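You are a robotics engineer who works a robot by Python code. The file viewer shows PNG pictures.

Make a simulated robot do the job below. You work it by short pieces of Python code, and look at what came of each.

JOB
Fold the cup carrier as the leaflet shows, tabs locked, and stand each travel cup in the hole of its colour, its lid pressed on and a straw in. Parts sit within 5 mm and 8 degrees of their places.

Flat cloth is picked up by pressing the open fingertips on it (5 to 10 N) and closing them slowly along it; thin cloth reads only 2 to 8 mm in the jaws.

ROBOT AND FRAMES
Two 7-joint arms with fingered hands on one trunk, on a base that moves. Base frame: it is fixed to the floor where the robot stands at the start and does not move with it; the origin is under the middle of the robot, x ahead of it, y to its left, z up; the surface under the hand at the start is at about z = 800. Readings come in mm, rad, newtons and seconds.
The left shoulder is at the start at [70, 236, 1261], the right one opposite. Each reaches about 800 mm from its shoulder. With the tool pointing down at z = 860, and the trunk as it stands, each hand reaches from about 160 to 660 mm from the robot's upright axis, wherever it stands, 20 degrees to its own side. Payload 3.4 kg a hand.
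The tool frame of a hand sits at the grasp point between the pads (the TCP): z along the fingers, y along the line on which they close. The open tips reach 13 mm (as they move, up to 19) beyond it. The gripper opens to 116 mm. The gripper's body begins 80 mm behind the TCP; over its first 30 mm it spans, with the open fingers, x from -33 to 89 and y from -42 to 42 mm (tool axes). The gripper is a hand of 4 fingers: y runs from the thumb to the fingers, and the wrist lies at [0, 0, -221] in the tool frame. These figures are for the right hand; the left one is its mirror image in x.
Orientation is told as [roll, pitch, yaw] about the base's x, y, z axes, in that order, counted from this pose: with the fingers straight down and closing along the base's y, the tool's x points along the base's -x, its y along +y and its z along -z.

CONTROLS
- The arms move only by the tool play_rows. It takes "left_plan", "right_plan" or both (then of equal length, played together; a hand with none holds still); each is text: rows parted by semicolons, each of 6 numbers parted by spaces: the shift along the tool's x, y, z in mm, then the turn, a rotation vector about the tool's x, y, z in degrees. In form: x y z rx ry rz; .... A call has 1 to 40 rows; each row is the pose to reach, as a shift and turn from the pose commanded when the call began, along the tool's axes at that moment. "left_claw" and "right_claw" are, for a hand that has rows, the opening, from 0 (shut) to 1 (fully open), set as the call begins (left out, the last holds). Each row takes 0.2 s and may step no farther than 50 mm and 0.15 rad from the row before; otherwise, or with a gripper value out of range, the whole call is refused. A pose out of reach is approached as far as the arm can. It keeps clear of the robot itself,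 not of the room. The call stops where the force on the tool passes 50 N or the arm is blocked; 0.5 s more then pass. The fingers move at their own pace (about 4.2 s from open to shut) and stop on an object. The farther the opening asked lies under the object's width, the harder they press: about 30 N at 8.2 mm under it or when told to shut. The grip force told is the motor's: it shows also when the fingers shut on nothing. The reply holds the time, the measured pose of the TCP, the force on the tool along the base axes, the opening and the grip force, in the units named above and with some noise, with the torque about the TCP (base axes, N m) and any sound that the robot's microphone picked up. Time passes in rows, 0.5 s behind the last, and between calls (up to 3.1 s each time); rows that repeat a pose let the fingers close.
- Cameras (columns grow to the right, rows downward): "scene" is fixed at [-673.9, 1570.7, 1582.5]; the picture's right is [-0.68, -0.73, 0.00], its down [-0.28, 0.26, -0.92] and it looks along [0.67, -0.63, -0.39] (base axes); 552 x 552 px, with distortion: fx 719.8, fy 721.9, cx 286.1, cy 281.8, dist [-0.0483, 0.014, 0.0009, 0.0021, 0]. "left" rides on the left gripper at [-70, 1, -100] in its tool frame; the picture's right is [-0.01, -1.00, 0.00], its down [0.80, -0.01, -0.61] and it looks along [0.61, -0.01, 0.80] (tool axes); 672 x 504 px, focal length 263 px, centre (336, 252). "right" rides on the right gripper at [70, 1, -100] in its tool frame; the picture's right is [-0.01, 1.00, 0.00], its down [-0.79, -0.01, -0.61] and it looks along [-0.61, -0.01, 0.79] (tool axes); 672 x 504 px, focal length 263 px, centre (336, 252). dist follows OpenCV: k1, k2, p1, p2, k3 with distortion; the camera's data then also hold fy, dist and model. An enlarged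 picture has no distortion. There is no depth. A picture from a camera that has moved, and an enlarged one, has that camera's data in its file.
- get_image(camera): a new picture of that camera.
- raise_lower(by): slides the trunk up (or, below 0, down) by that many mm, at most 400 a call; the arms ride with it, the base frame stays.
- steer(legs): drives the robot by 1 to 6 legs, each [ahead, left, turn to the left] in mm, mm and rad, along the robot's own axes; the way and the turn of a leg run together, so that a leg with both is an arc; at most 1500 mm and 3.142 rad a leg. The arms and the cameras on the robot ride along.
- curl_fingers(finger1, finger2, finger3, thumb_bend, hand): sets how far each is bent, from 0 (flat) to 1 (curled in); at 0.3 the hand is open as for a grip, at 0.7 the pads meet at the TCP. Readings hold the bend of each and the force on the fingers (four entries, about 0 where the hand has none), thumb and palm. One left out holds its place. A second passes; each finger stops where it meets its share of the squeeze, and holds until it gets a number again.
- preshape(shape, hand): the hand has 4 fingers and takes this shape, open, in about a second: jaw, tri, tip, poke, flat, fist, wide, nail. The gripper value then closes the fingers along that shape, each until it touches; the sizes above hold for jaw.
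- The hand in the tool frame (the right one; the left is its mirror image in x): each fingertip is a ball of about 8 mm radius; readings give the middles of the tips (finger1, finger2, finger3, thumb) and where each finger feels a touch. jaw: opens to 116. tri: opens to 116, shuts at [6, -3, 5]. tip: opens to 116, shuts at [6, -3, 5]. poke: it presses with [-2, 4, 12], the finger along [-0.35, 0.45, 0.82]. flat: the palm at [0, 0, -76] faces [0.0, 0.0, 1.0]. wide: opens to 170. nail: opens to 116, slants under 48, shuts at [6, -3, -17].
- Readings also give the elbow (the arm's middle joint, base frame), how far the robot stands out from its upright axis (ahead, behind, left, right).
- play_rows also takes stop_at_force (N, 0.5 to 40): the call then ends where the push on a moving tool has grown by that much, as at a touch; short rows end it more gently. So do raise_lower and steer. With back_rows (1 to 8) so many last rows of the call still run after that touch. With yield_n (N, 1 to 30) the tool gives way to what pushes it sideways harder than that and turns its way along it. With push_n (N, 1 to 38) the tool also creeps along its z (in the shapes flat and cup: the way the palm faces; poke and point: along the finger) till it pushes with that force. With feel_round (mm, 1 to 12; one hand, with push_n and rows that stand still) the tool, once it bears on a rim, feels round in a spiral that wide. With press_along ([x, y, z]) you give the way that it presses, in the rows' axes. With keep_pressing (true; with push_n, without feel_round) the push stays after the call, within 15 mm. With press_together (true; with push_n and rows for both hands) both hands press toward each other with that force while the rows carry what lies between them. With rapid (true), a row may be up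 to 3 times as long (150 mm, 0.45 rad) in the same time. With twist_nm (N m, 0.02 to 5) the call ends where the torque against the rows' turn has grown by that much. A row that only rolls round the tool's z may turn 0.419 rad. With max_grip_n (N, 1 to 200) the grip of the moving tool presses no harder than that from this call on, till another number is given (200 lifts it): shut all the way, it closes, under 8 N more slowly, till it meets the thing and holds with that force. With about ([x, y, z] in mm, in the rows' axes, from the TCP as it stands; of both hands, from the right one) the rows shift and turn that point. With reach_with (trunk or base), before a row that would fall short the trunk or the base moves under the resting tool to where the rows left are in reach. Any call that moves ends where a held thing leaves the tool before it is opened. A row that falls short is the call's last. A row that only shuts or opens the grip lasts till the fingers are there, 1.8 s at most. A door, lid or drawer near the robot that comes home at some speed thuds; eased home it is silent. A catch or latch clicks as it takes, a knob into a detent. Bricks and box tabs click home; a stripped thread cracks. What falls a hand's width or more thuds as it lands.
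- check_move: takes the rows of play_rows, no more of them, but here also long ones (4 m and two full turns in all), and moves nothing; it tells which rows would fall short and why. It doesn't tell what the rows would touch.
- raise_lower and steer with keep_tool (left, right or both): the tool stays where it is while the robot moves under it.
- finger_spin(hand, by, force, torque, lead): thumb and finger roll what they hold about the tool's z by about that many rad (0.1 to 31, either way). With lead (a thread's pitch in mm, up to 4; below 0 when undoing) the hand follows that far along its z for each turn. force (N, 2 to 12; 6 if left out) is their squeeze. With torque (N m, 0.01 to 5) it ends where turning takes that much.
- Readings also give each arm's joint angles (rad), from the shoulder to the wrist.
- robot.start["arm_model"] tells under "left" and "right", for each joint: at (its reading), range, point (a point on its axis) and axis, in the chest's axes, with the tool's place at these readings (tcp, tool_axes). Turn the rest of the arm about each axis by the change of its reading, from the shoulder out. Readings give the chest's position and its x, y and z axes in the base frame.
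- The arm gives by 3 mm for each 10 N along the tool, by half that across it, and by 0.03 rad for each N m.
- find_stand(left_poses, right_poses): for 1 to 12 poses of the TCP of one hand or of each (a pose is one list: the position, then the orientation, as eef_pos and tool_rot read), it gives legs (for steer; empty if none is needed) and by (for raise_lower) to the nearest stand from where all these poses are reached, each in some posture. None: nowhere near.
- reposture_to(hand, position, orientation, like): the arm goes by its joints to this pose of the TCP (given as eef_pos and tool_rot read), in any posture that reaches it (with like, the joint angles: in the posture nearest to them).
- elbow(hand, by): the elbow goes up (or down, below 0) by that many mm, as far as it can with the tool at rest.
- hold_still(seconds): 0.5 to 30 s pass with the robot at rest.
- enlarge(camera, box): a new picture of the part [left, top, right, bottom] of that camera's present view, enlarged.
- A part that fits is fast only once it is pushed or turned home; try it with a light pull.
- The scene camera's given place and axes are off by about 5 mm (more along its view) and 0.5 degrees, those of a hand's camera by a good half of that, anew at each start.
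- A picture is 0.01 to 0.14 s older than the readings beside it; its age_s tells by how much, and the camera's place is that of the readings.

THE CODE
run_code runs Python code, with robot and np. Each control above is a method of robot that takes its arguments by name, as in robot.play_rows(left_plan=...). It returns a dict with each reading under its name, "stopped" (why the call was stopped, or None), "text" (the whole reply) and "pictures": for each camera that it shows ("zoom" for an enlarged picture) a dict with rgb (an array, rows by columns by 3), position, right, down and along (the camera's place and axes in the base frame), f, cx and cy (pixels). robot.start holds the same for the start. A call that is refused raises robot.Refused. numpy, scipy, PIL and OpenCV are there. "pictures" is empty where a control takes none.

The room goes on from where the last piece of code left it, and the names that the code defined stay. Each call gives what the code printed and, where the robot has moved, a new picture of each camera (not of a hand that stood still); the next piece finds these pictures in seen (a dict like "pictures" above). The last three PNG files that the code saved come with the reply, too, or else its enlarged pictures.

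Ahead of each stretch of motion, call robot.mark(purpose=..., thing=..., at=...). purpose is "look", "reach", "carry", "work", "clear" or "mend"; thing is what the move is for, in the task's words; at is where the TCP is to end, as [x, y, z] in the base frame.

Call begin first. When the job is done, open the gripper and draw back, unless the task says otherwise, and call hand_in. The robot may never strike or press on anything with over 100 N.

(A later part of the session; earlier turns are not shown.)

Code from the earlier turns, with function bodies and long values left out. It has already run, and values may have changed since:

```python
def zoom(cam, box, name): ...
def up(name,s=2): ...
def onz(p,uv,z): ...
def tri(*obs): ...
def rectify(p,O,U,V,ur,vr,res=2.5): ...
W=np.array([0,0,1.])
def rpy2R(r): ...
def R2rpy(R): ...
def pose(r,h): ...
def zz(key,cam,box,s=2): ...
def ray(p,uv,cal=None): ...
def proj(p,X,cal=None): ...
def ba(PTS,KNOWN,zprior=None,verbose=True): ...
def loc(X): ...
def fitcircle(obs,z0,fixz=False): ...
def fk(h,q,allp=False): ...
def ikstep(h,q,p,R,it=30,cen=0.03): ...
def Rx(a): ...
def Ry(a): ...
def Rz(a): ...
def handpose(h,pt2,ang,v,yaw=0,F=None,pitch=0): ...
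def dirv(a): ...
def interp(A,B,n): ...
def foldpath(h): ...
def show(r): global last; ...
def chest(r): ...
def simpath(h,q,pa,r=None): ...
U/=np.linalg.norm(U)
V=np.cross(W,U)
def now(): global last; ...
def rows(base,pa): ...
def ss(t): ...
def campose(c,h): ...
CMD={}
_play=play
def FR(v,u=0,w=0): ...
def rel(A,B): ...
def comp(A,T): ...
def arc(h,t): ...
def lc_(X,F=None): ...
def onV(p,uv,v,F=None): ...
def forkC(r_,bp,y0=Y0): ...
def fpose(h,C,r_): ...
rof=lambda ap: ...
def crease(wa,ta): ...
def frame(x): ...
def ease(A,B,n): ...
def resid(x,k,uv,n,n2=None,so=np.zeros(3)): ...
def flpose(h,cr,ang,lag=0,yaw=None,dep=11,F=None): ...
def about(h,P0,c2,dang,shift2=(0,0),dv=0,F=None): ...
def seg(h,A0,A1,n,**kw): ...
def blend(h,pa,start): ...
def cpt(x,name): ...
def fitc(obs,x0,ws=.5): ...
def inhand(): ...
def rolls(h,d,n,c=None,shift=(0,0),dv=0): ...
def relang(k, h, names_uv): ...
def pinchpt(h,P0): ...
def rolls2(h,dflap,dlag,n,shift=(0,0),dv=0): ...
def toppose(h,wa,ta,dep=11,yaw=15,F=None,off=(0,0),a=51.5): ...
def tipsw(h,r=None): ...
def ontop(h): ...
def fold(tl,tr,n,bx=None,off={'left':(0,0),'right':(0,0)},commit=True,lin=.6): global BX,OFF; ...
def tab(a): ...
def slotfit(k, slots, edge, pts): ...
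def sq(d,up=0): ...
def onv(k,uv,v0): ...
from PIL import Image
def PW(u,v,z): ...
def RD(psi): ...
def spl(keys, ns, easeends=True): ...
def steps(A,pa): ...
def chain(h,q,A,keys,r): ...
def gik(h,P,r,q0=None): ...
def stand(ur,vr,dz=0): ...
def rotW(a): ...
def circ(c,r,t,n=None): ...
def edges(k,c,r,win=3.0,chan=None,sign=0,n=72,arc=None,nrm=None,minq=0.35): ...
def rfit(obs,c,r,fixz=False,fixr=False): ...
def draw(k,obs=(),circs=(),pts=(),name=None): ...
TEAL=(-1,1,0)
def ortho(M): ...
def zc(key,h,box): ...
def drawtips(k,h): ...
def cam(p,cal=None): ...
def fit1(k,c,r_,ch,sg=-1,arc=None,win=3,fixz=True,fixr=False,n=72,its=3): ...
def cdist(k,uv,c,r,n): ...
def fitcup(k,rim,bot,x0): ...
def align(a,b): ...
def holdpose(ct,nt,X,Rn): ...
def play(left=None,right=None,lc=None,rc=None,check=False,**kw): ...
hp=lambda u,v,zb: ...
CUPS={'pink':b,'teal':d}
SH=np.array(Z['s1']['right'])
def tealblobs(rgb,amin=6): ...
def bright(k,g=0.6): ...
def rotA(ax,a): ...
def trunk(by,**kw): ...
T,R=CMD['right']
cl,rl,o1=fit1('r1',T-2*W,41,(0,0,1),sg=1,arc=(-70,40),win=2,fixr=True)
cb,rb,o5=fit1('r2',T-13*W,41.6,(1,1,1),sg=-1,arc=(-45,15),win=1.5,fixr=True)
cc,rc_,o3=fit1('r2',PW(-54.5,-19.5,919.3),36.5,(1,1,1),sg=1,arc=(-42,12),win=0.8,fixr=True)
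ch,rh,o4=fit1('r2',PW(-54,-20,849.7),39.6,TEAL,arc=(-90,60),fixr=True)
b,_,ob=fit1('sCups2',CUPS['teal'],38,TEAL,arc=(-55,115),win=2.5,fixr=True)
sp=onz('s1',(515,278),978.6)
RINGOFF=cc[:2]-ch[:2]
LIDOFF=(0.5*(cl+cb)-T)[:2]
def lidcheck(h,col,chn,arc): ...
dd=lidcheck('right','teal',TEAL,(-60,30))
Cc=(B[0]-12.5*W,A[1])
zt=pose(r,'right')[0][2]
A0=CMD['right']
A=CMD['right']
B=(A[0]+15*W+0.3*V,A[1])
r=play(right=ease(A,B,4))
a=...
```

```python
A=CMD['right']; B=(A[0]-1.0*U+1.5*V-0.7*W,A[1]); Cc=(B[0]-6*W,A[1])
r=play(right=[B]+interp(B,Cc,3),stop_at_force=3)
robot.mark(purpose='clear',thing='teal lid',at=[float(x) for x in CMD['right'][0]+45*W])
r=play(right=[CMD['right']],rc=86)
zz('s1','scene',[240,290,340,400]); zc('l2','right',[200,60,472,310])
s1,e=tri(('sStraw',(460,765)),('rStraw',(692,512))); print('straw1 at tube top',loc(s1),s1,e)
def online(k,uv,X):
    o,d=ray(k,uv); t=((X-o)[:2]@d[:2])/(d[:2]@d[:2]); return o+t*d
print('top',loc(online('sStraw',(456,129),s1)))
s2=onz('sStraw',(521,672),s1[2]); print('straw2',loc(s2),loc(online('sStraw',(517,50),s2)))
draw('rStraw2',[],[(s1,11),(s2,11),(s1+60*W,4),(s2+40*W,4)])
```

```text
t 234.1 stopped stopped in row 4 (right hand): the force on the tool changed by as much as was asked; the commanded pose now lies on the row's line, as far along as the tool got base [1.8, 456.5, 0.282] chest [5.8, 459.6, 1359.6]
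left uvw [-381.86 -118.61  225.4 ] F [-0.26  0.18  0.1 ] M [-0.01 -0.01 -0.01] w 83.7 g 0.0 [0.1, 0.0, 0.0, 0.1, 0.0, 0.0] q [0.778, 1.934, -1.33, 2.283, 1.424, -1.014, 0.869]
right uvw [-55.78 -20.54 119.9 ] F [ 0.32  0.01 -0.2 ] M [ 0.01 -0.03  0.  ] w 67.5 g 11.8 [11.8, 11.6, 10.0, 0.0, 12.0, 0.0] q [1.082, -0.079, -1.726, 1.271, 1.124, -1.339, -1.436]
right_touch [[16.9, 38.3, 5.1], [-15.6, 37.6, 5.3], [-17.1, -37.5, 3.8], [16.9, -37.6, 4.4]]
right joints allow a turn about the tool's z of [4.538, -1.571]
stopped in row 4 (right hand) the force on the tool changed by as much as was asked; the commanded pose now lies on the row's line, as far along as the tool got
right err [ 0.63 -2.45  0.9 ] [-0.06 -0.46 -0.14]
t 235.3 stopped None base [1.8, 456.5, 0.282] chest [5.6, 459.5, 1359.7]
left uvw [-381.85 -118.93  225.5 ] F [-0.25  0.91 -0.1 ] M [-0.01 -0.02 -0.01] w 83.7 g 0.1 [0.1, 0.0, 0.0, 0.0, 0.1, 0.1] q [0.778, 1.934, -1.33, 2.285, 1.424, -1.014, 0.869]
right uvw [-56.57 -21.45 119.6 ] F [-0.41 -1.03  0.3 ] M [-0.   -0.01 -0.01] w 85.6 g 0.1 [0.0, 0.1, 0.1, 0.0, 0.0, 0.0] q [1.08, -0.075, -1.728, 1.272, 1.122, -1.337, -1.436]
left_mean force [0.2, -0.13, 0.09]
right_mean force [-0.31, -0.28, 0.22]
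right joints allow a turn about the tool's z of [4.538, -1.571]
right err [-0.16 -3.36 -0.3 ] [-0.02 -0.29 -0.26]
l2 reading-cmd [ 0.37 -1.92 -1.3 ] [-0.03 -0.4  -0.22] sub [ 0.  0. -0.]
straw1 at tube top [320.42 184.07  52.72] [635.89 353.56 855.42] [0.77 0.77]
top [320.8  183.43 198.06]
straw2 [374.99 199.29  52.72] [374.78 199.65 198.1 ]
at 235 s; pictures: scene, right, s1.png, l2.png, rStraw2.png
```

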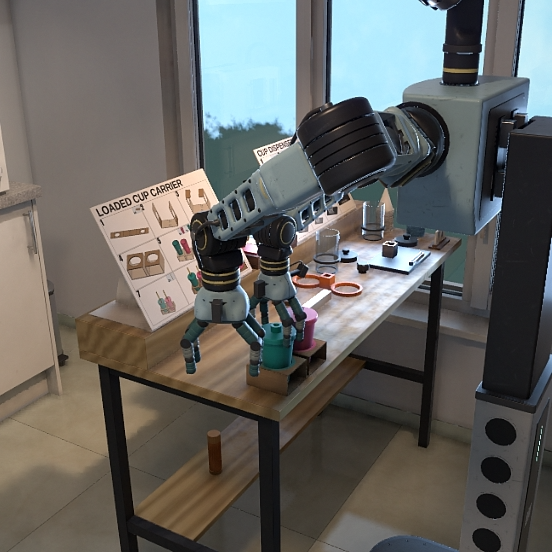

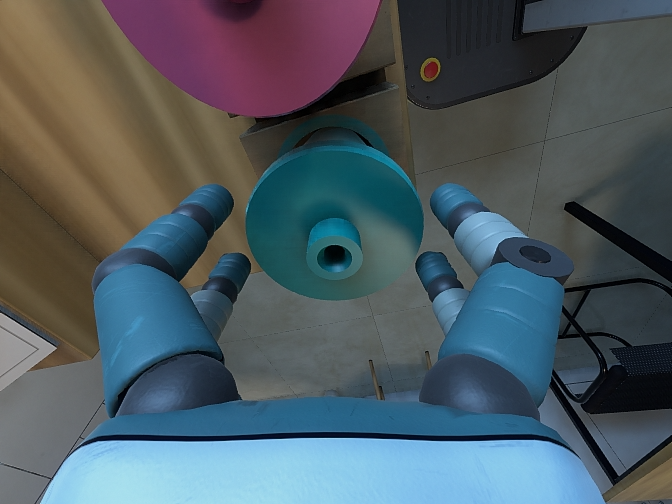

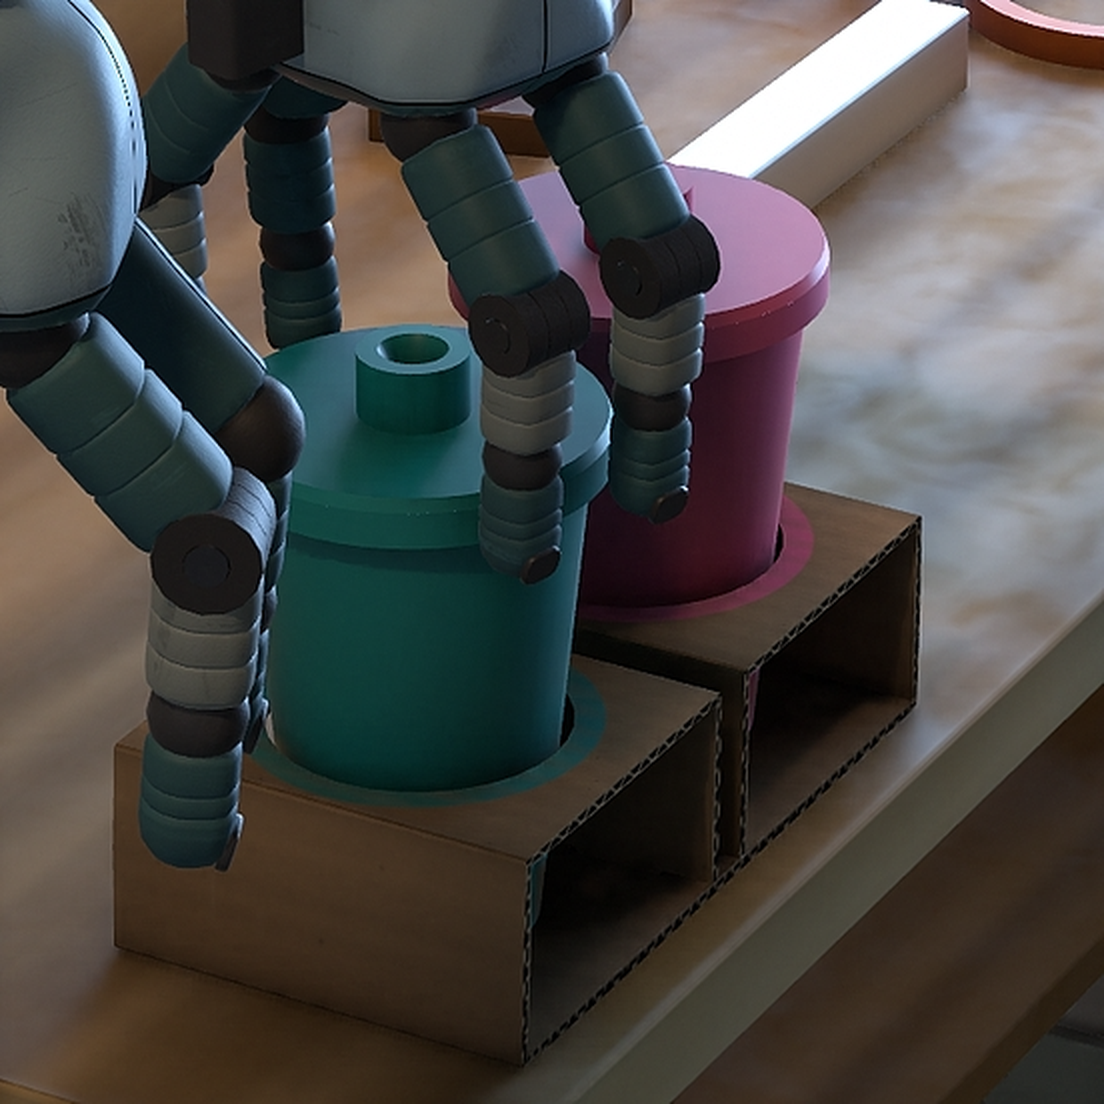

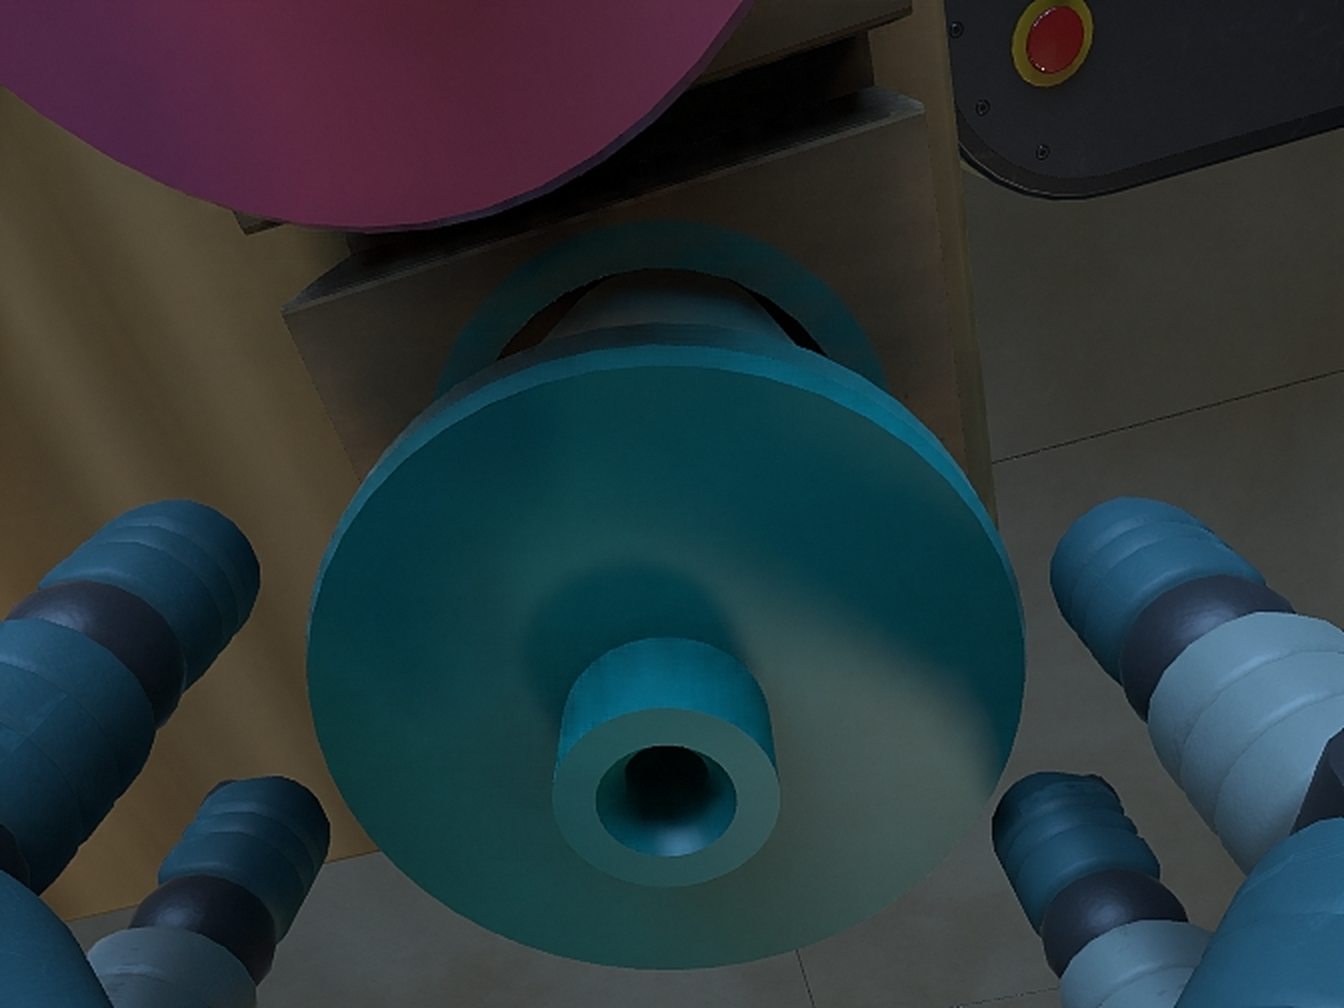

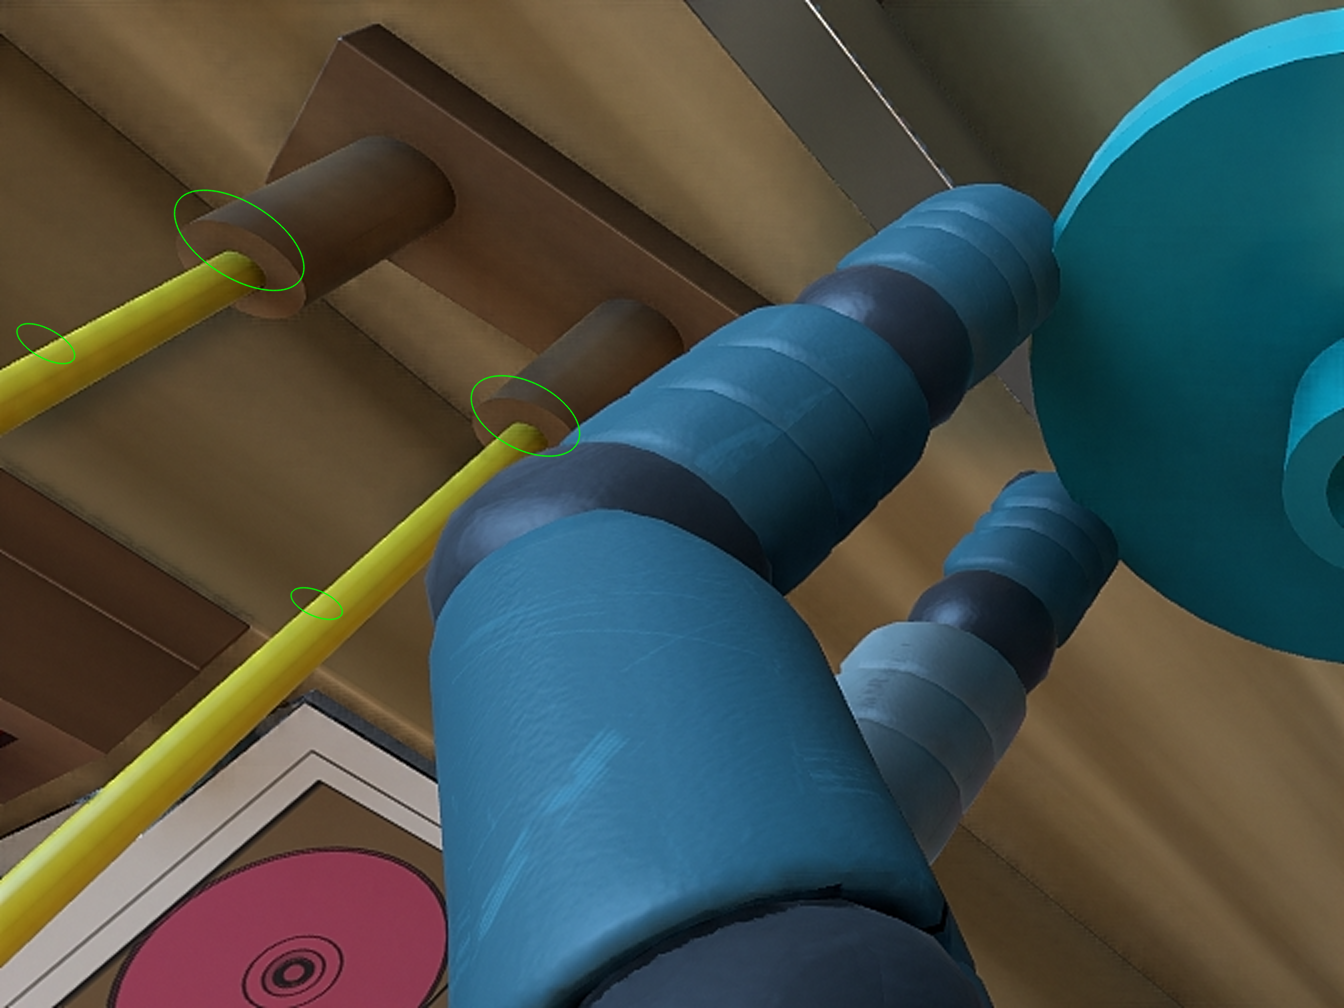

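```python
A=CMD['right']; B=(A[0]+36*W,A[1])
r=play(right=ease(A,B,3))
RS=RD(65); PIN=np.array([19,0.3,5])
def pinpose(X,R=RS): return (X-R@PIN,R)
H=pinpose(PW(319,185.5,1019))
PR=spl([B,(PW(110,70,1022),RD(70)),H],[6,7]); print(steps(B,PR))
chk=play(right=PR,check=True)
assert 'every row is in reach' in chk['text']
robot.mark(purpose='reach',thing='straw',at=[float(x) for x in H[0]-36*W])
r=play(right=PR,rc=28)
zc('r1','right',[216,40,456,250]); zz('s1','scene',[245,190,335,290])
```

```text
t 236.4 stopped None base [1.8, 456.5, 0.282] chest [5.6, 459.5, 1359.7]
left uvw [-381.85 -118.93  225.4 ] F [ 0.12  0.07 -0.4 ] M [-0.02 -0.03  0.02] w 83.7 g 0.0 [0.0, 0.1, 0.0, 0.0, 0.1, 0.0] q [0.778, 1.934, -1.332, 2.283, 1.424, -1.014, 0.869]
right uvw [-56.17 -21.15 155.6 ] F [-0.92  0.06  0.1 ] M [ 0.04 -0.05  0.02] w 85.1 g 0.0 [0.0, 0.0, 0.1, 0.1, 0.0, 0.0] q [1.133, -0.047, -1.681, 1.367, 1.152, -1.41, -1.403]
right joints allow a turn about the tool's z of [4.712, -1.571]
right err [ 0.24 -3.06 -0.3 ] [-0.02 -0.29 -0.26]
(np.float64(43.63024684349514), np.float64(0.019140239729179442))
every row is in reach
right fingertips at the last pose, as now bent (base frame): [[584.0, 362.0, 1020.0], [590.0, 400.0, 1020.0], [691.0, 385.0, 1022.0], [685.0, 348.0, 1022.0]]
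t 239.7 stopped None base [1.8, 456.5, 0.282] chest [6.7, 458.0, 1359.5]
left uvw [-381.44 -118.95  225.6 ] F [0.25 0.13 0.6 ] M [ 0.    0.01 -0.02] w 83.7 g 0.0 [0.1, 0.0, 0.0, 0.0, 0.0, 0.0] q [0.778, 1.937, -1.333, 2.283, 1.426, -1.011, 0.864]
right uvw [302.09 192.03 222.8 ] F [ 0.16 -0.15  0.1 ] M [-0.   -0.01  0.  ] w 27.9 g 0.0 [0.0, 0.1, 0.0, 0.1, 0.0, 0.0] q [1.312, 0.614, -1.491, 1.084, 1.415, -1.407, -2.236]
right joints allow a turn about the tool's z of [5.236, -0.698]
right err [ 0.18 -1.77  1.5 ] [0.12 0.13 0.  ]
r1 reading-cmd [ 2.58 -2.17  0.1 ] [ 0.08  0.12 -0.04] sub [0. 0. 0.]
at 240 s; pictures: scene, right, r1.png, s1.png
```

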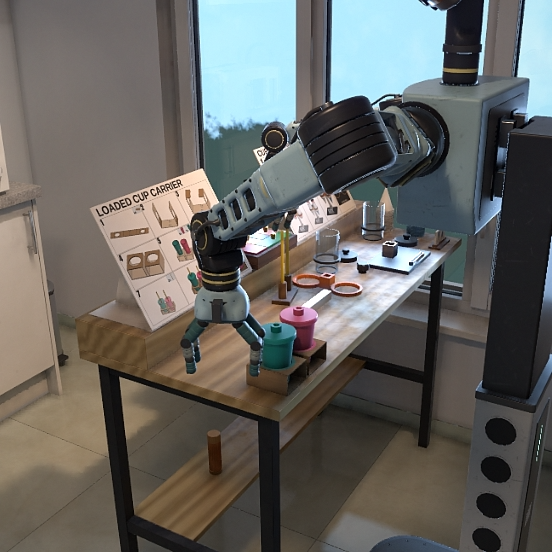

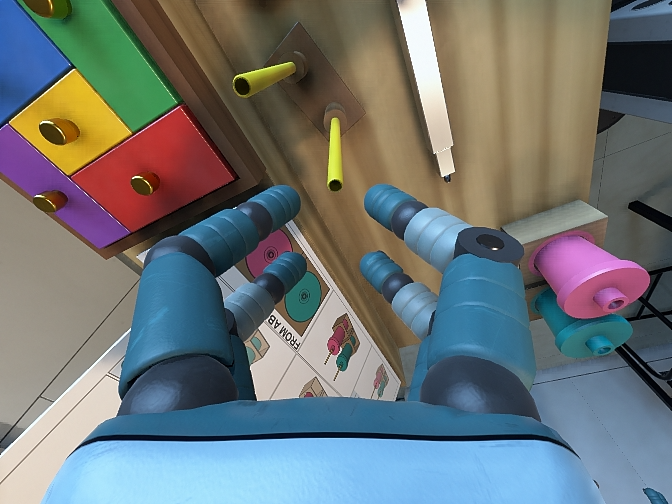

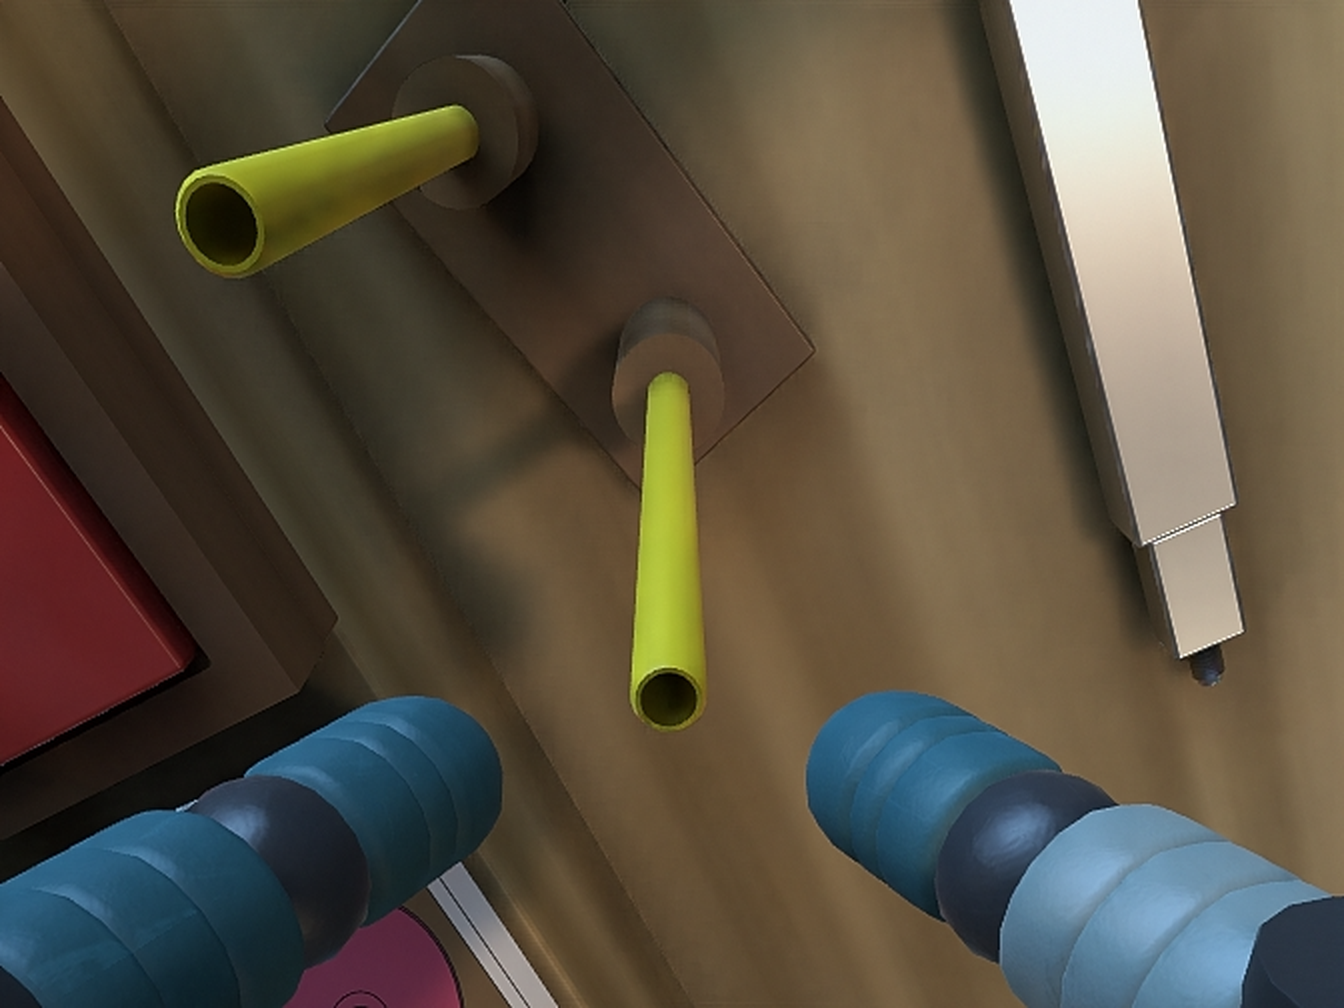

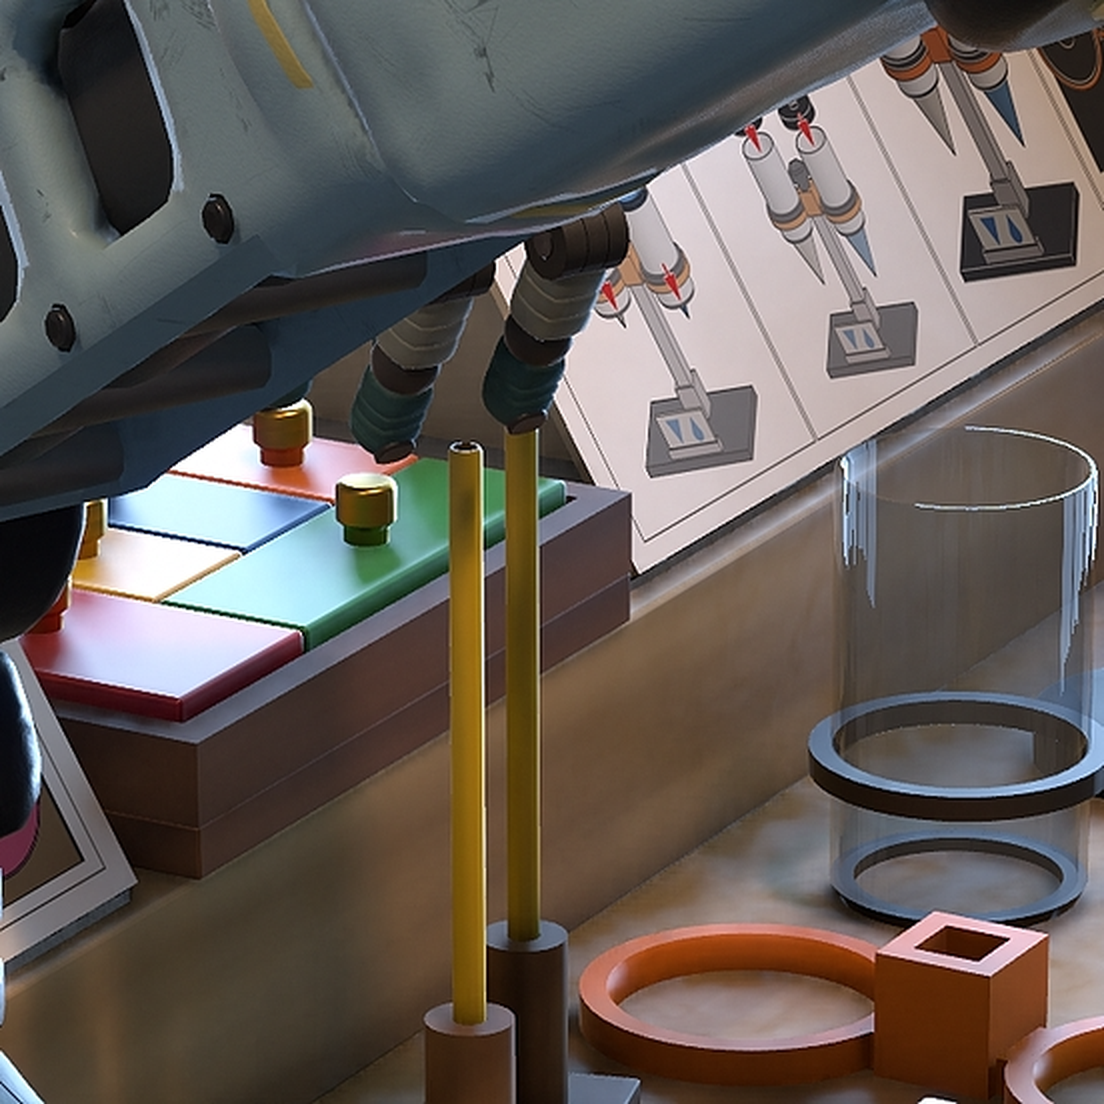

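```python
import inspect
print(loc(onz('r1',(668,698),1000)), loc(onz('r1',(668,393),855)))
print(loc(onz('r1',(220,222),1000)), loc(onz('r1',(456,131),855)))
print(last['text'])
```

```text
[317.84 184.71 197.3 ] [318.73 184.75  52.3 ]
[372.03 200.87 197.3 ] [372.39 200.54  52.3 ]
time_s: 239.7
left_eef_pos: [145.7, 940.2, 1028.3]
left_tool_rot: [0.001, 0.0, -0.844]
left_ft_force: [0.2, -0.2, 0.6]
left_moment: [0.01, 0.0, -0.02]
left_width: 83.7
left_finger_force: 0.0
left_shape: jaw
left_bend: [0.41, 0.41, 0.41, 0.42]
left_finger forces: [0.1, 0.0, 0.0, 0.0, 0.0, 0.0]
left_fingertips: [[-18.2, 49.5, 5.2], [18.7, 49.9, 5.4], [19.3, -50.4, 5.4], [-18.8, -50.1, 4.0]]
left_joint angles: [0.778, 1.937, -1.333, 2.283, 1.426, -1.011, 0.864]
left_elbow: [-115.6, 943.5, 1416.2]
right_eef_pos: [638.3, 373.4, 1025.5]
right_tool_rot: [-0.001, -0.003, 1.423]
right_ft_force: [-0.1, -0.2, 0.1]
right_moment: [-0.01, 0.0, 0.0]
right_width: 27.9
right_finger_force: 0.0
right_shape: jaw
right_bend: [0.6, 0.6, 0.61, 0.6]
right_finger forces: [0.0, 0.1, 0.0, 0.1, 0.0, 0.0]
right_fingertips: [[18.9, 22.3, 4.9], [-18.6, 21.7, 5.3], [-18.4, -21.9, 4.9], [18.7, -21.6, 5.0]]
right_joint angles: [1.312, 0.614, -1.491, 1.084, 1.415, -1.407, -2.236]
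right_elbow: [401.8, 183.6, 1300.5]
right joints allow a turn about the tool's z of: [5.236, -0.698]
trunk travel left (down, up): [-867.0, 73.0]
robot x, y, heading: [1.8, 456.5, 0.282]
stands out: [650.0, 263.0, 565.0, 434.0]
chest position: [6.7, 458.0, 1359.5]
chest axes: [[0.9596, 0.2814, -0.0021], [-0.2814, 0.9596, -0.0007], [0.0019, 0.0013, 1.0]]
at 240 s; pictures: none, as the robot has not moved
```

```python
import os; print(os.getcwd())
g=robot.get_image(camera='right')['pictures']['right']; Image.fromarray(g['rgb']).resize((1344,1008),Image.BICUBIC).save('full.png')
draw('r1',pts=[PW(318.2,184.7,1000),PW(318.2,184.7,855)],name='r1d')
zz('s1','scene',[245,170,355,290])
print(loc(CMD['right'][0]),loc(CMD['right'][0]+CMD['right'][1]@PIN)); 
for i,n in enumerate('xyz'): print(n,[RS[:,i]@U,RS[:,i]@V,RS[2,i]])
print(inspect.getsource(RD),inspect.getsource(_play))
```

```text
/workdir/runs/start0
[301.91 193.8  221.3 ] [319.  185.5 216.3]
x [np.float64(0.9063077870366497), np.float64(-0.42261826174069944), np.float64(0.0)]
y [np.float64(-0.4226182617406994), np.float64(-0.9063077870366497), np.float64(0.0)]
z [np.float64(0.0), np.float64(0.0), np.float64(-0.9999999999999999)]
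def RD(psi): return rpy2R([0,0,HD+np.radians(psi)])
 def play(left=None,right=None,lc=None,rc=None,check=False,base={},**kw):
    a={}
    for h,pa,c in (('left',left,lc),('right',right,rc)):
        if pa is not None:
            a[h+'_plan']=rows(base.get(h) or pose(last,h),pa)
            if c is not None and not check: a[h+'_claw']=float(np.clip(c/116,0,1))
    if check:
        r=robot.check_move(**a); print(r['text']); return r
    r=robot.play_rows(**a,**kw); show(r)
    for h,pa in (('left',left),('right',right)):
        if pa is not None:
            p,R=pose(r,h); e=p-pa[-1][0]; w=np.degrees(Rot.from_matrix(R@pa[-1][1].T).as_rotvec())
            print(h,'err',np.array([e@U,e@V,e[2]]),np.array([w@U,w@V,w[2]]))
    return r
at 240 s; pictures: full.png, r1d.png, s1.png
```

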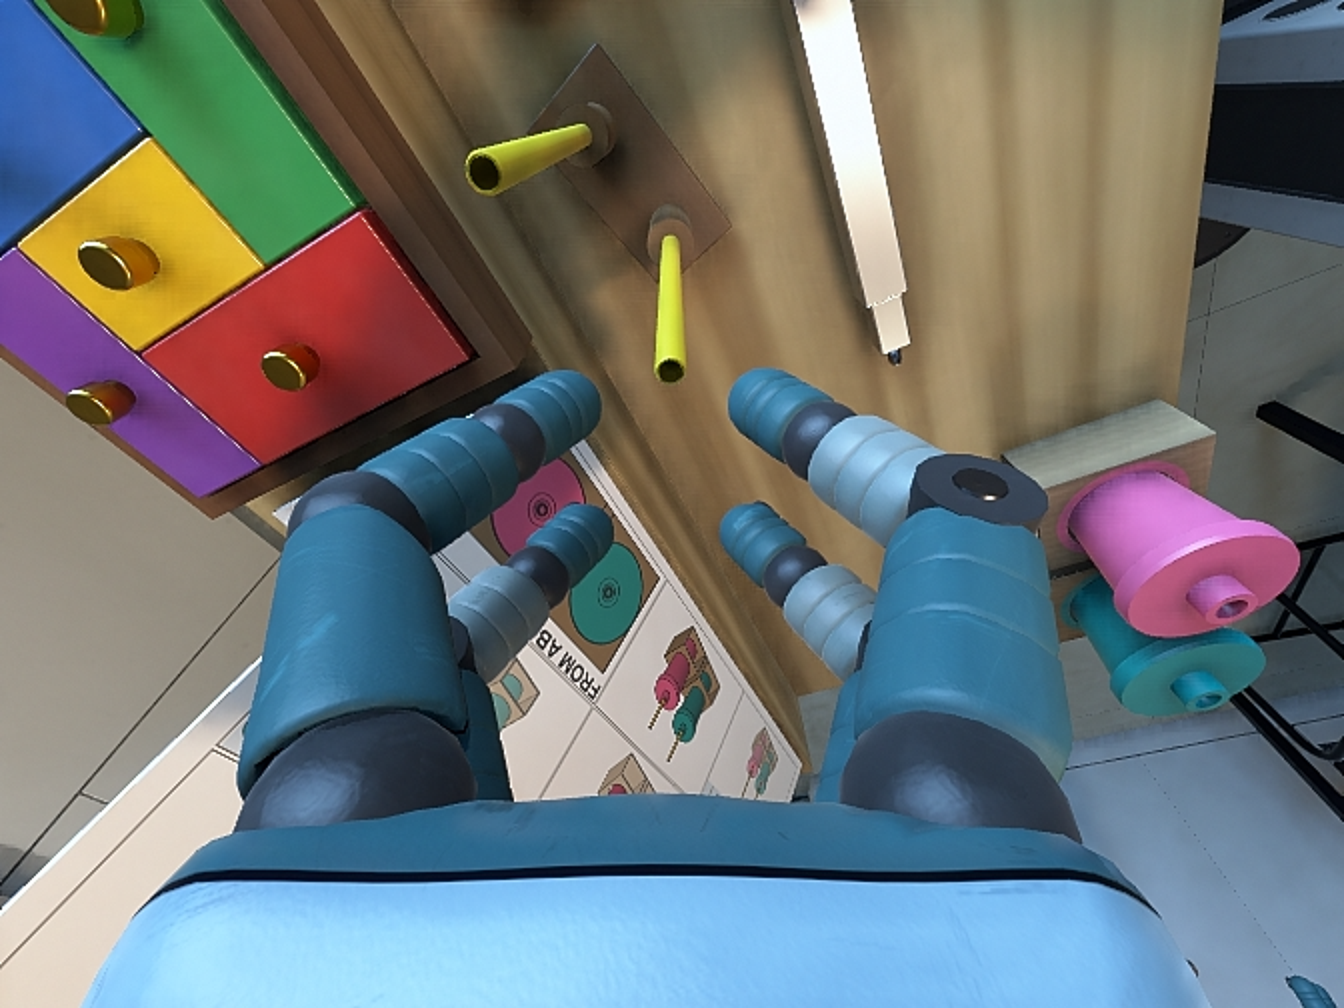

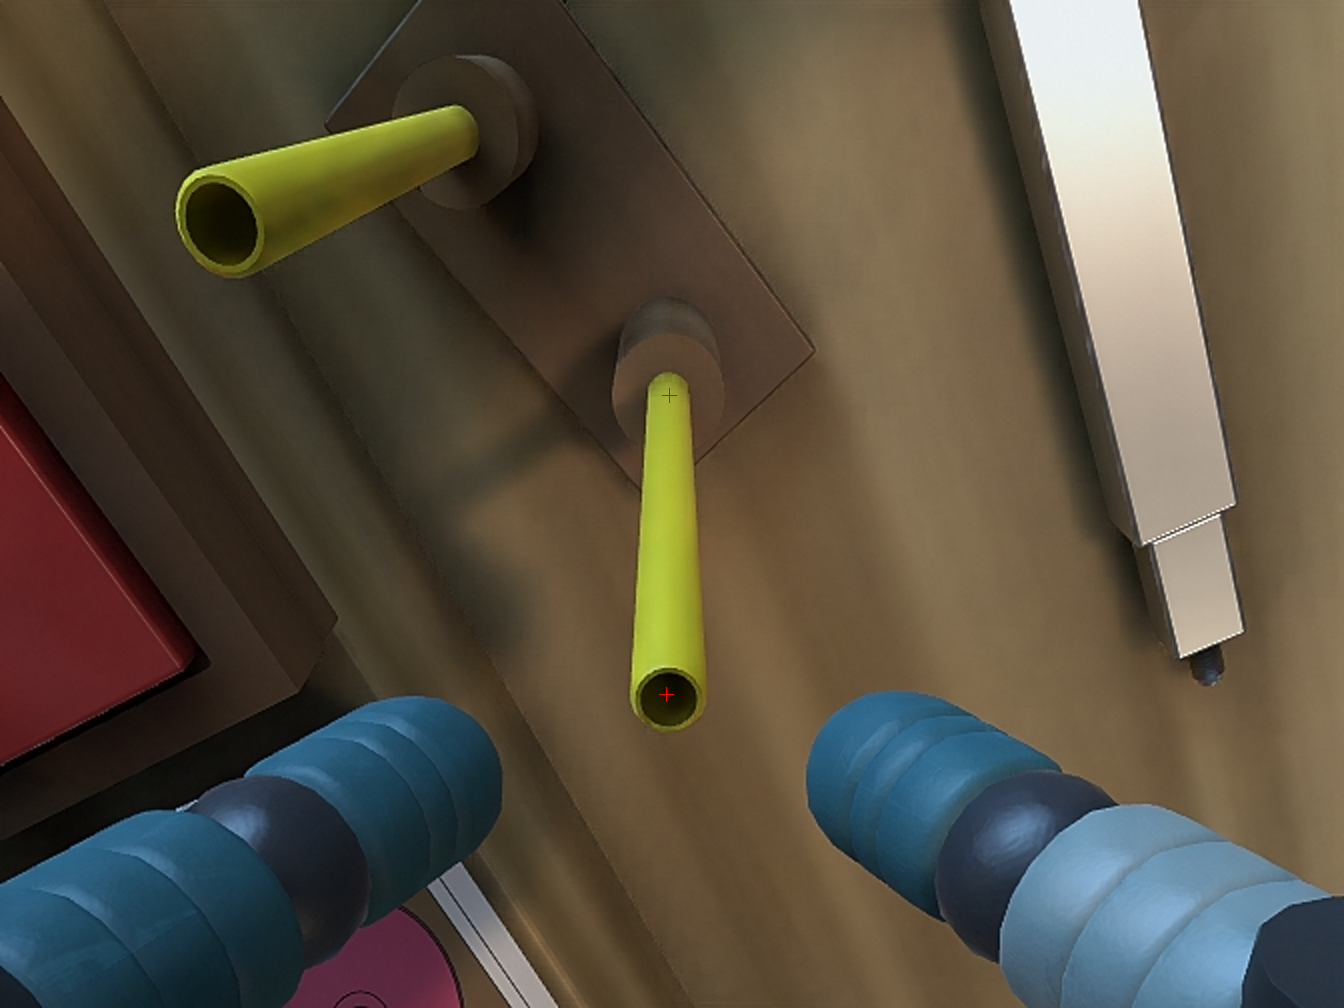

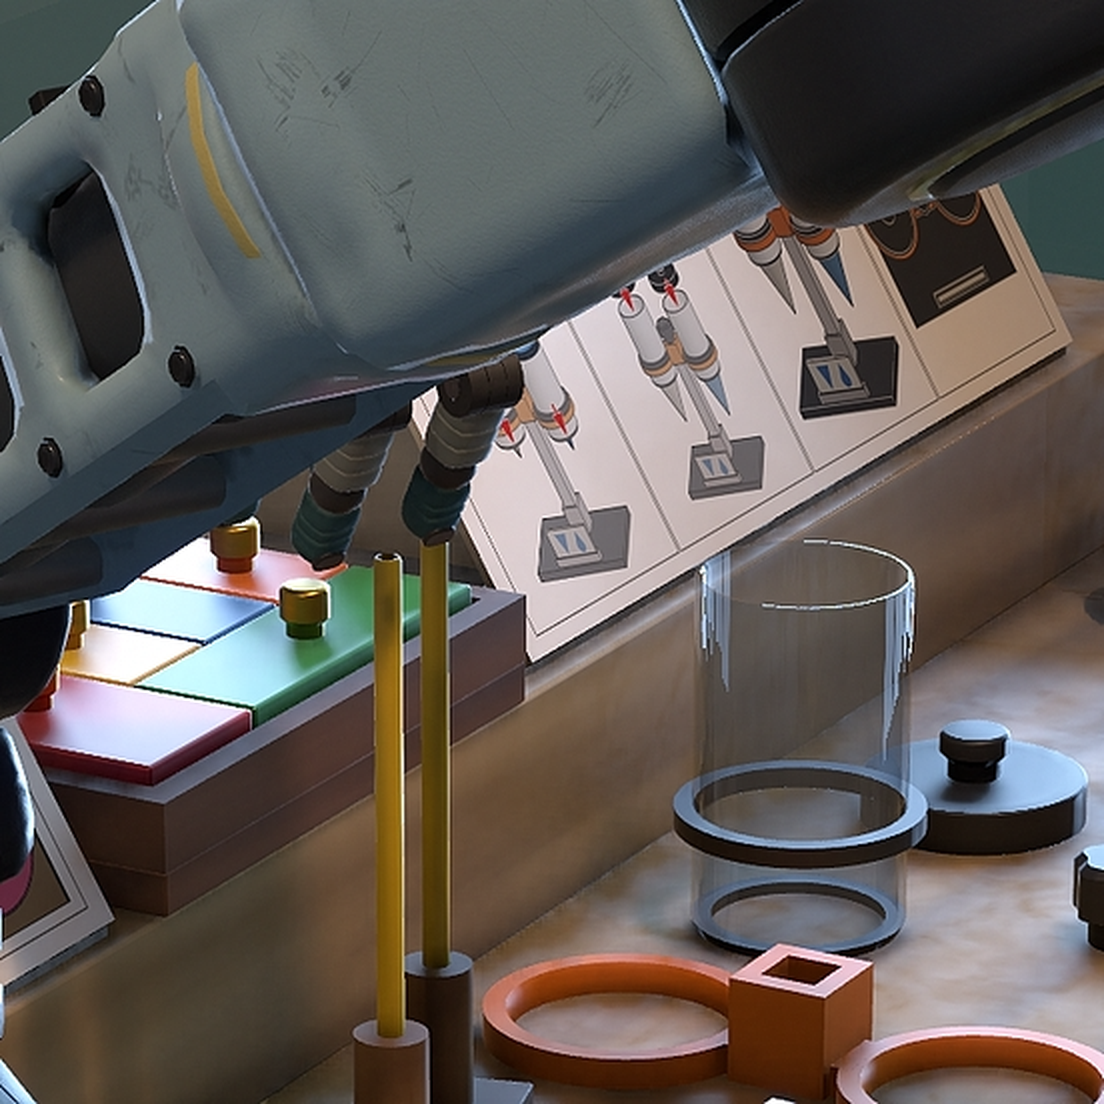

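```python
G=pinpose(PW(318.2,184.7,983))
robot.mark(purpose='reach',thing='straw',at=[float(x) for x in G[0]])
r=play(right=ease(CMD['right'],G,5),rc=18,max_grip_n=5)
zc('r2','right',[224,100,448,268])
draw('r2',pts=[PW(318.2,184.7,1000),PW(318.2,184.7,983),PW(318.2,184.7,855)])
zz('s1','scene',[245,190,335,290])
print(r['right_fingertips'])
```

```text
t 241.2 stopped None base [1.8, 456.5, 0.282] chest [6.8, 458.1, 1359.5]
left uvw [-381.44 -118.95  225.6 ] F [0.59 0.24 1.1 ] M [0.01 0.02 0.  ] w 83.7 g 0.0 [0.1, 0.0, 0.0, 0.0, 0.1, 0.0] q [0.778, 1.937, -1.333, 2.283, 1.426, -1.011, 0.864]
right uvw [302.19 190.96 187.1 ] F [-0.36  0.21  0.7 ] M [ 0.   -0.03  0.  ] w 17.0 g 0.0 [0.1, 0.0, 0.0, 0.0, 0.0, 0.1] q [1.251, 0.574, -1.496, 1.012, 1.393, -1.34, -2.258]
right joints allow a turn about the tool's z of [5.236, -0.698]
right err [ 1.08 -2.04  1.8 ] [0.12 0.13 0.  ]
r2 reading-cmd [ 1.72 -2.75  1.4 ] [ 0.06  0.02 -0.02] sub [ 0. -0. -0.]
[[18.9, 15.8, 5.2], [-18.7, 17.2, 5.7], [-19.5, -16.5, 3.9], [19.0, -17.1, 5.3]]
at 241 s; pictures: scene, right, r2.png, s1.png
```

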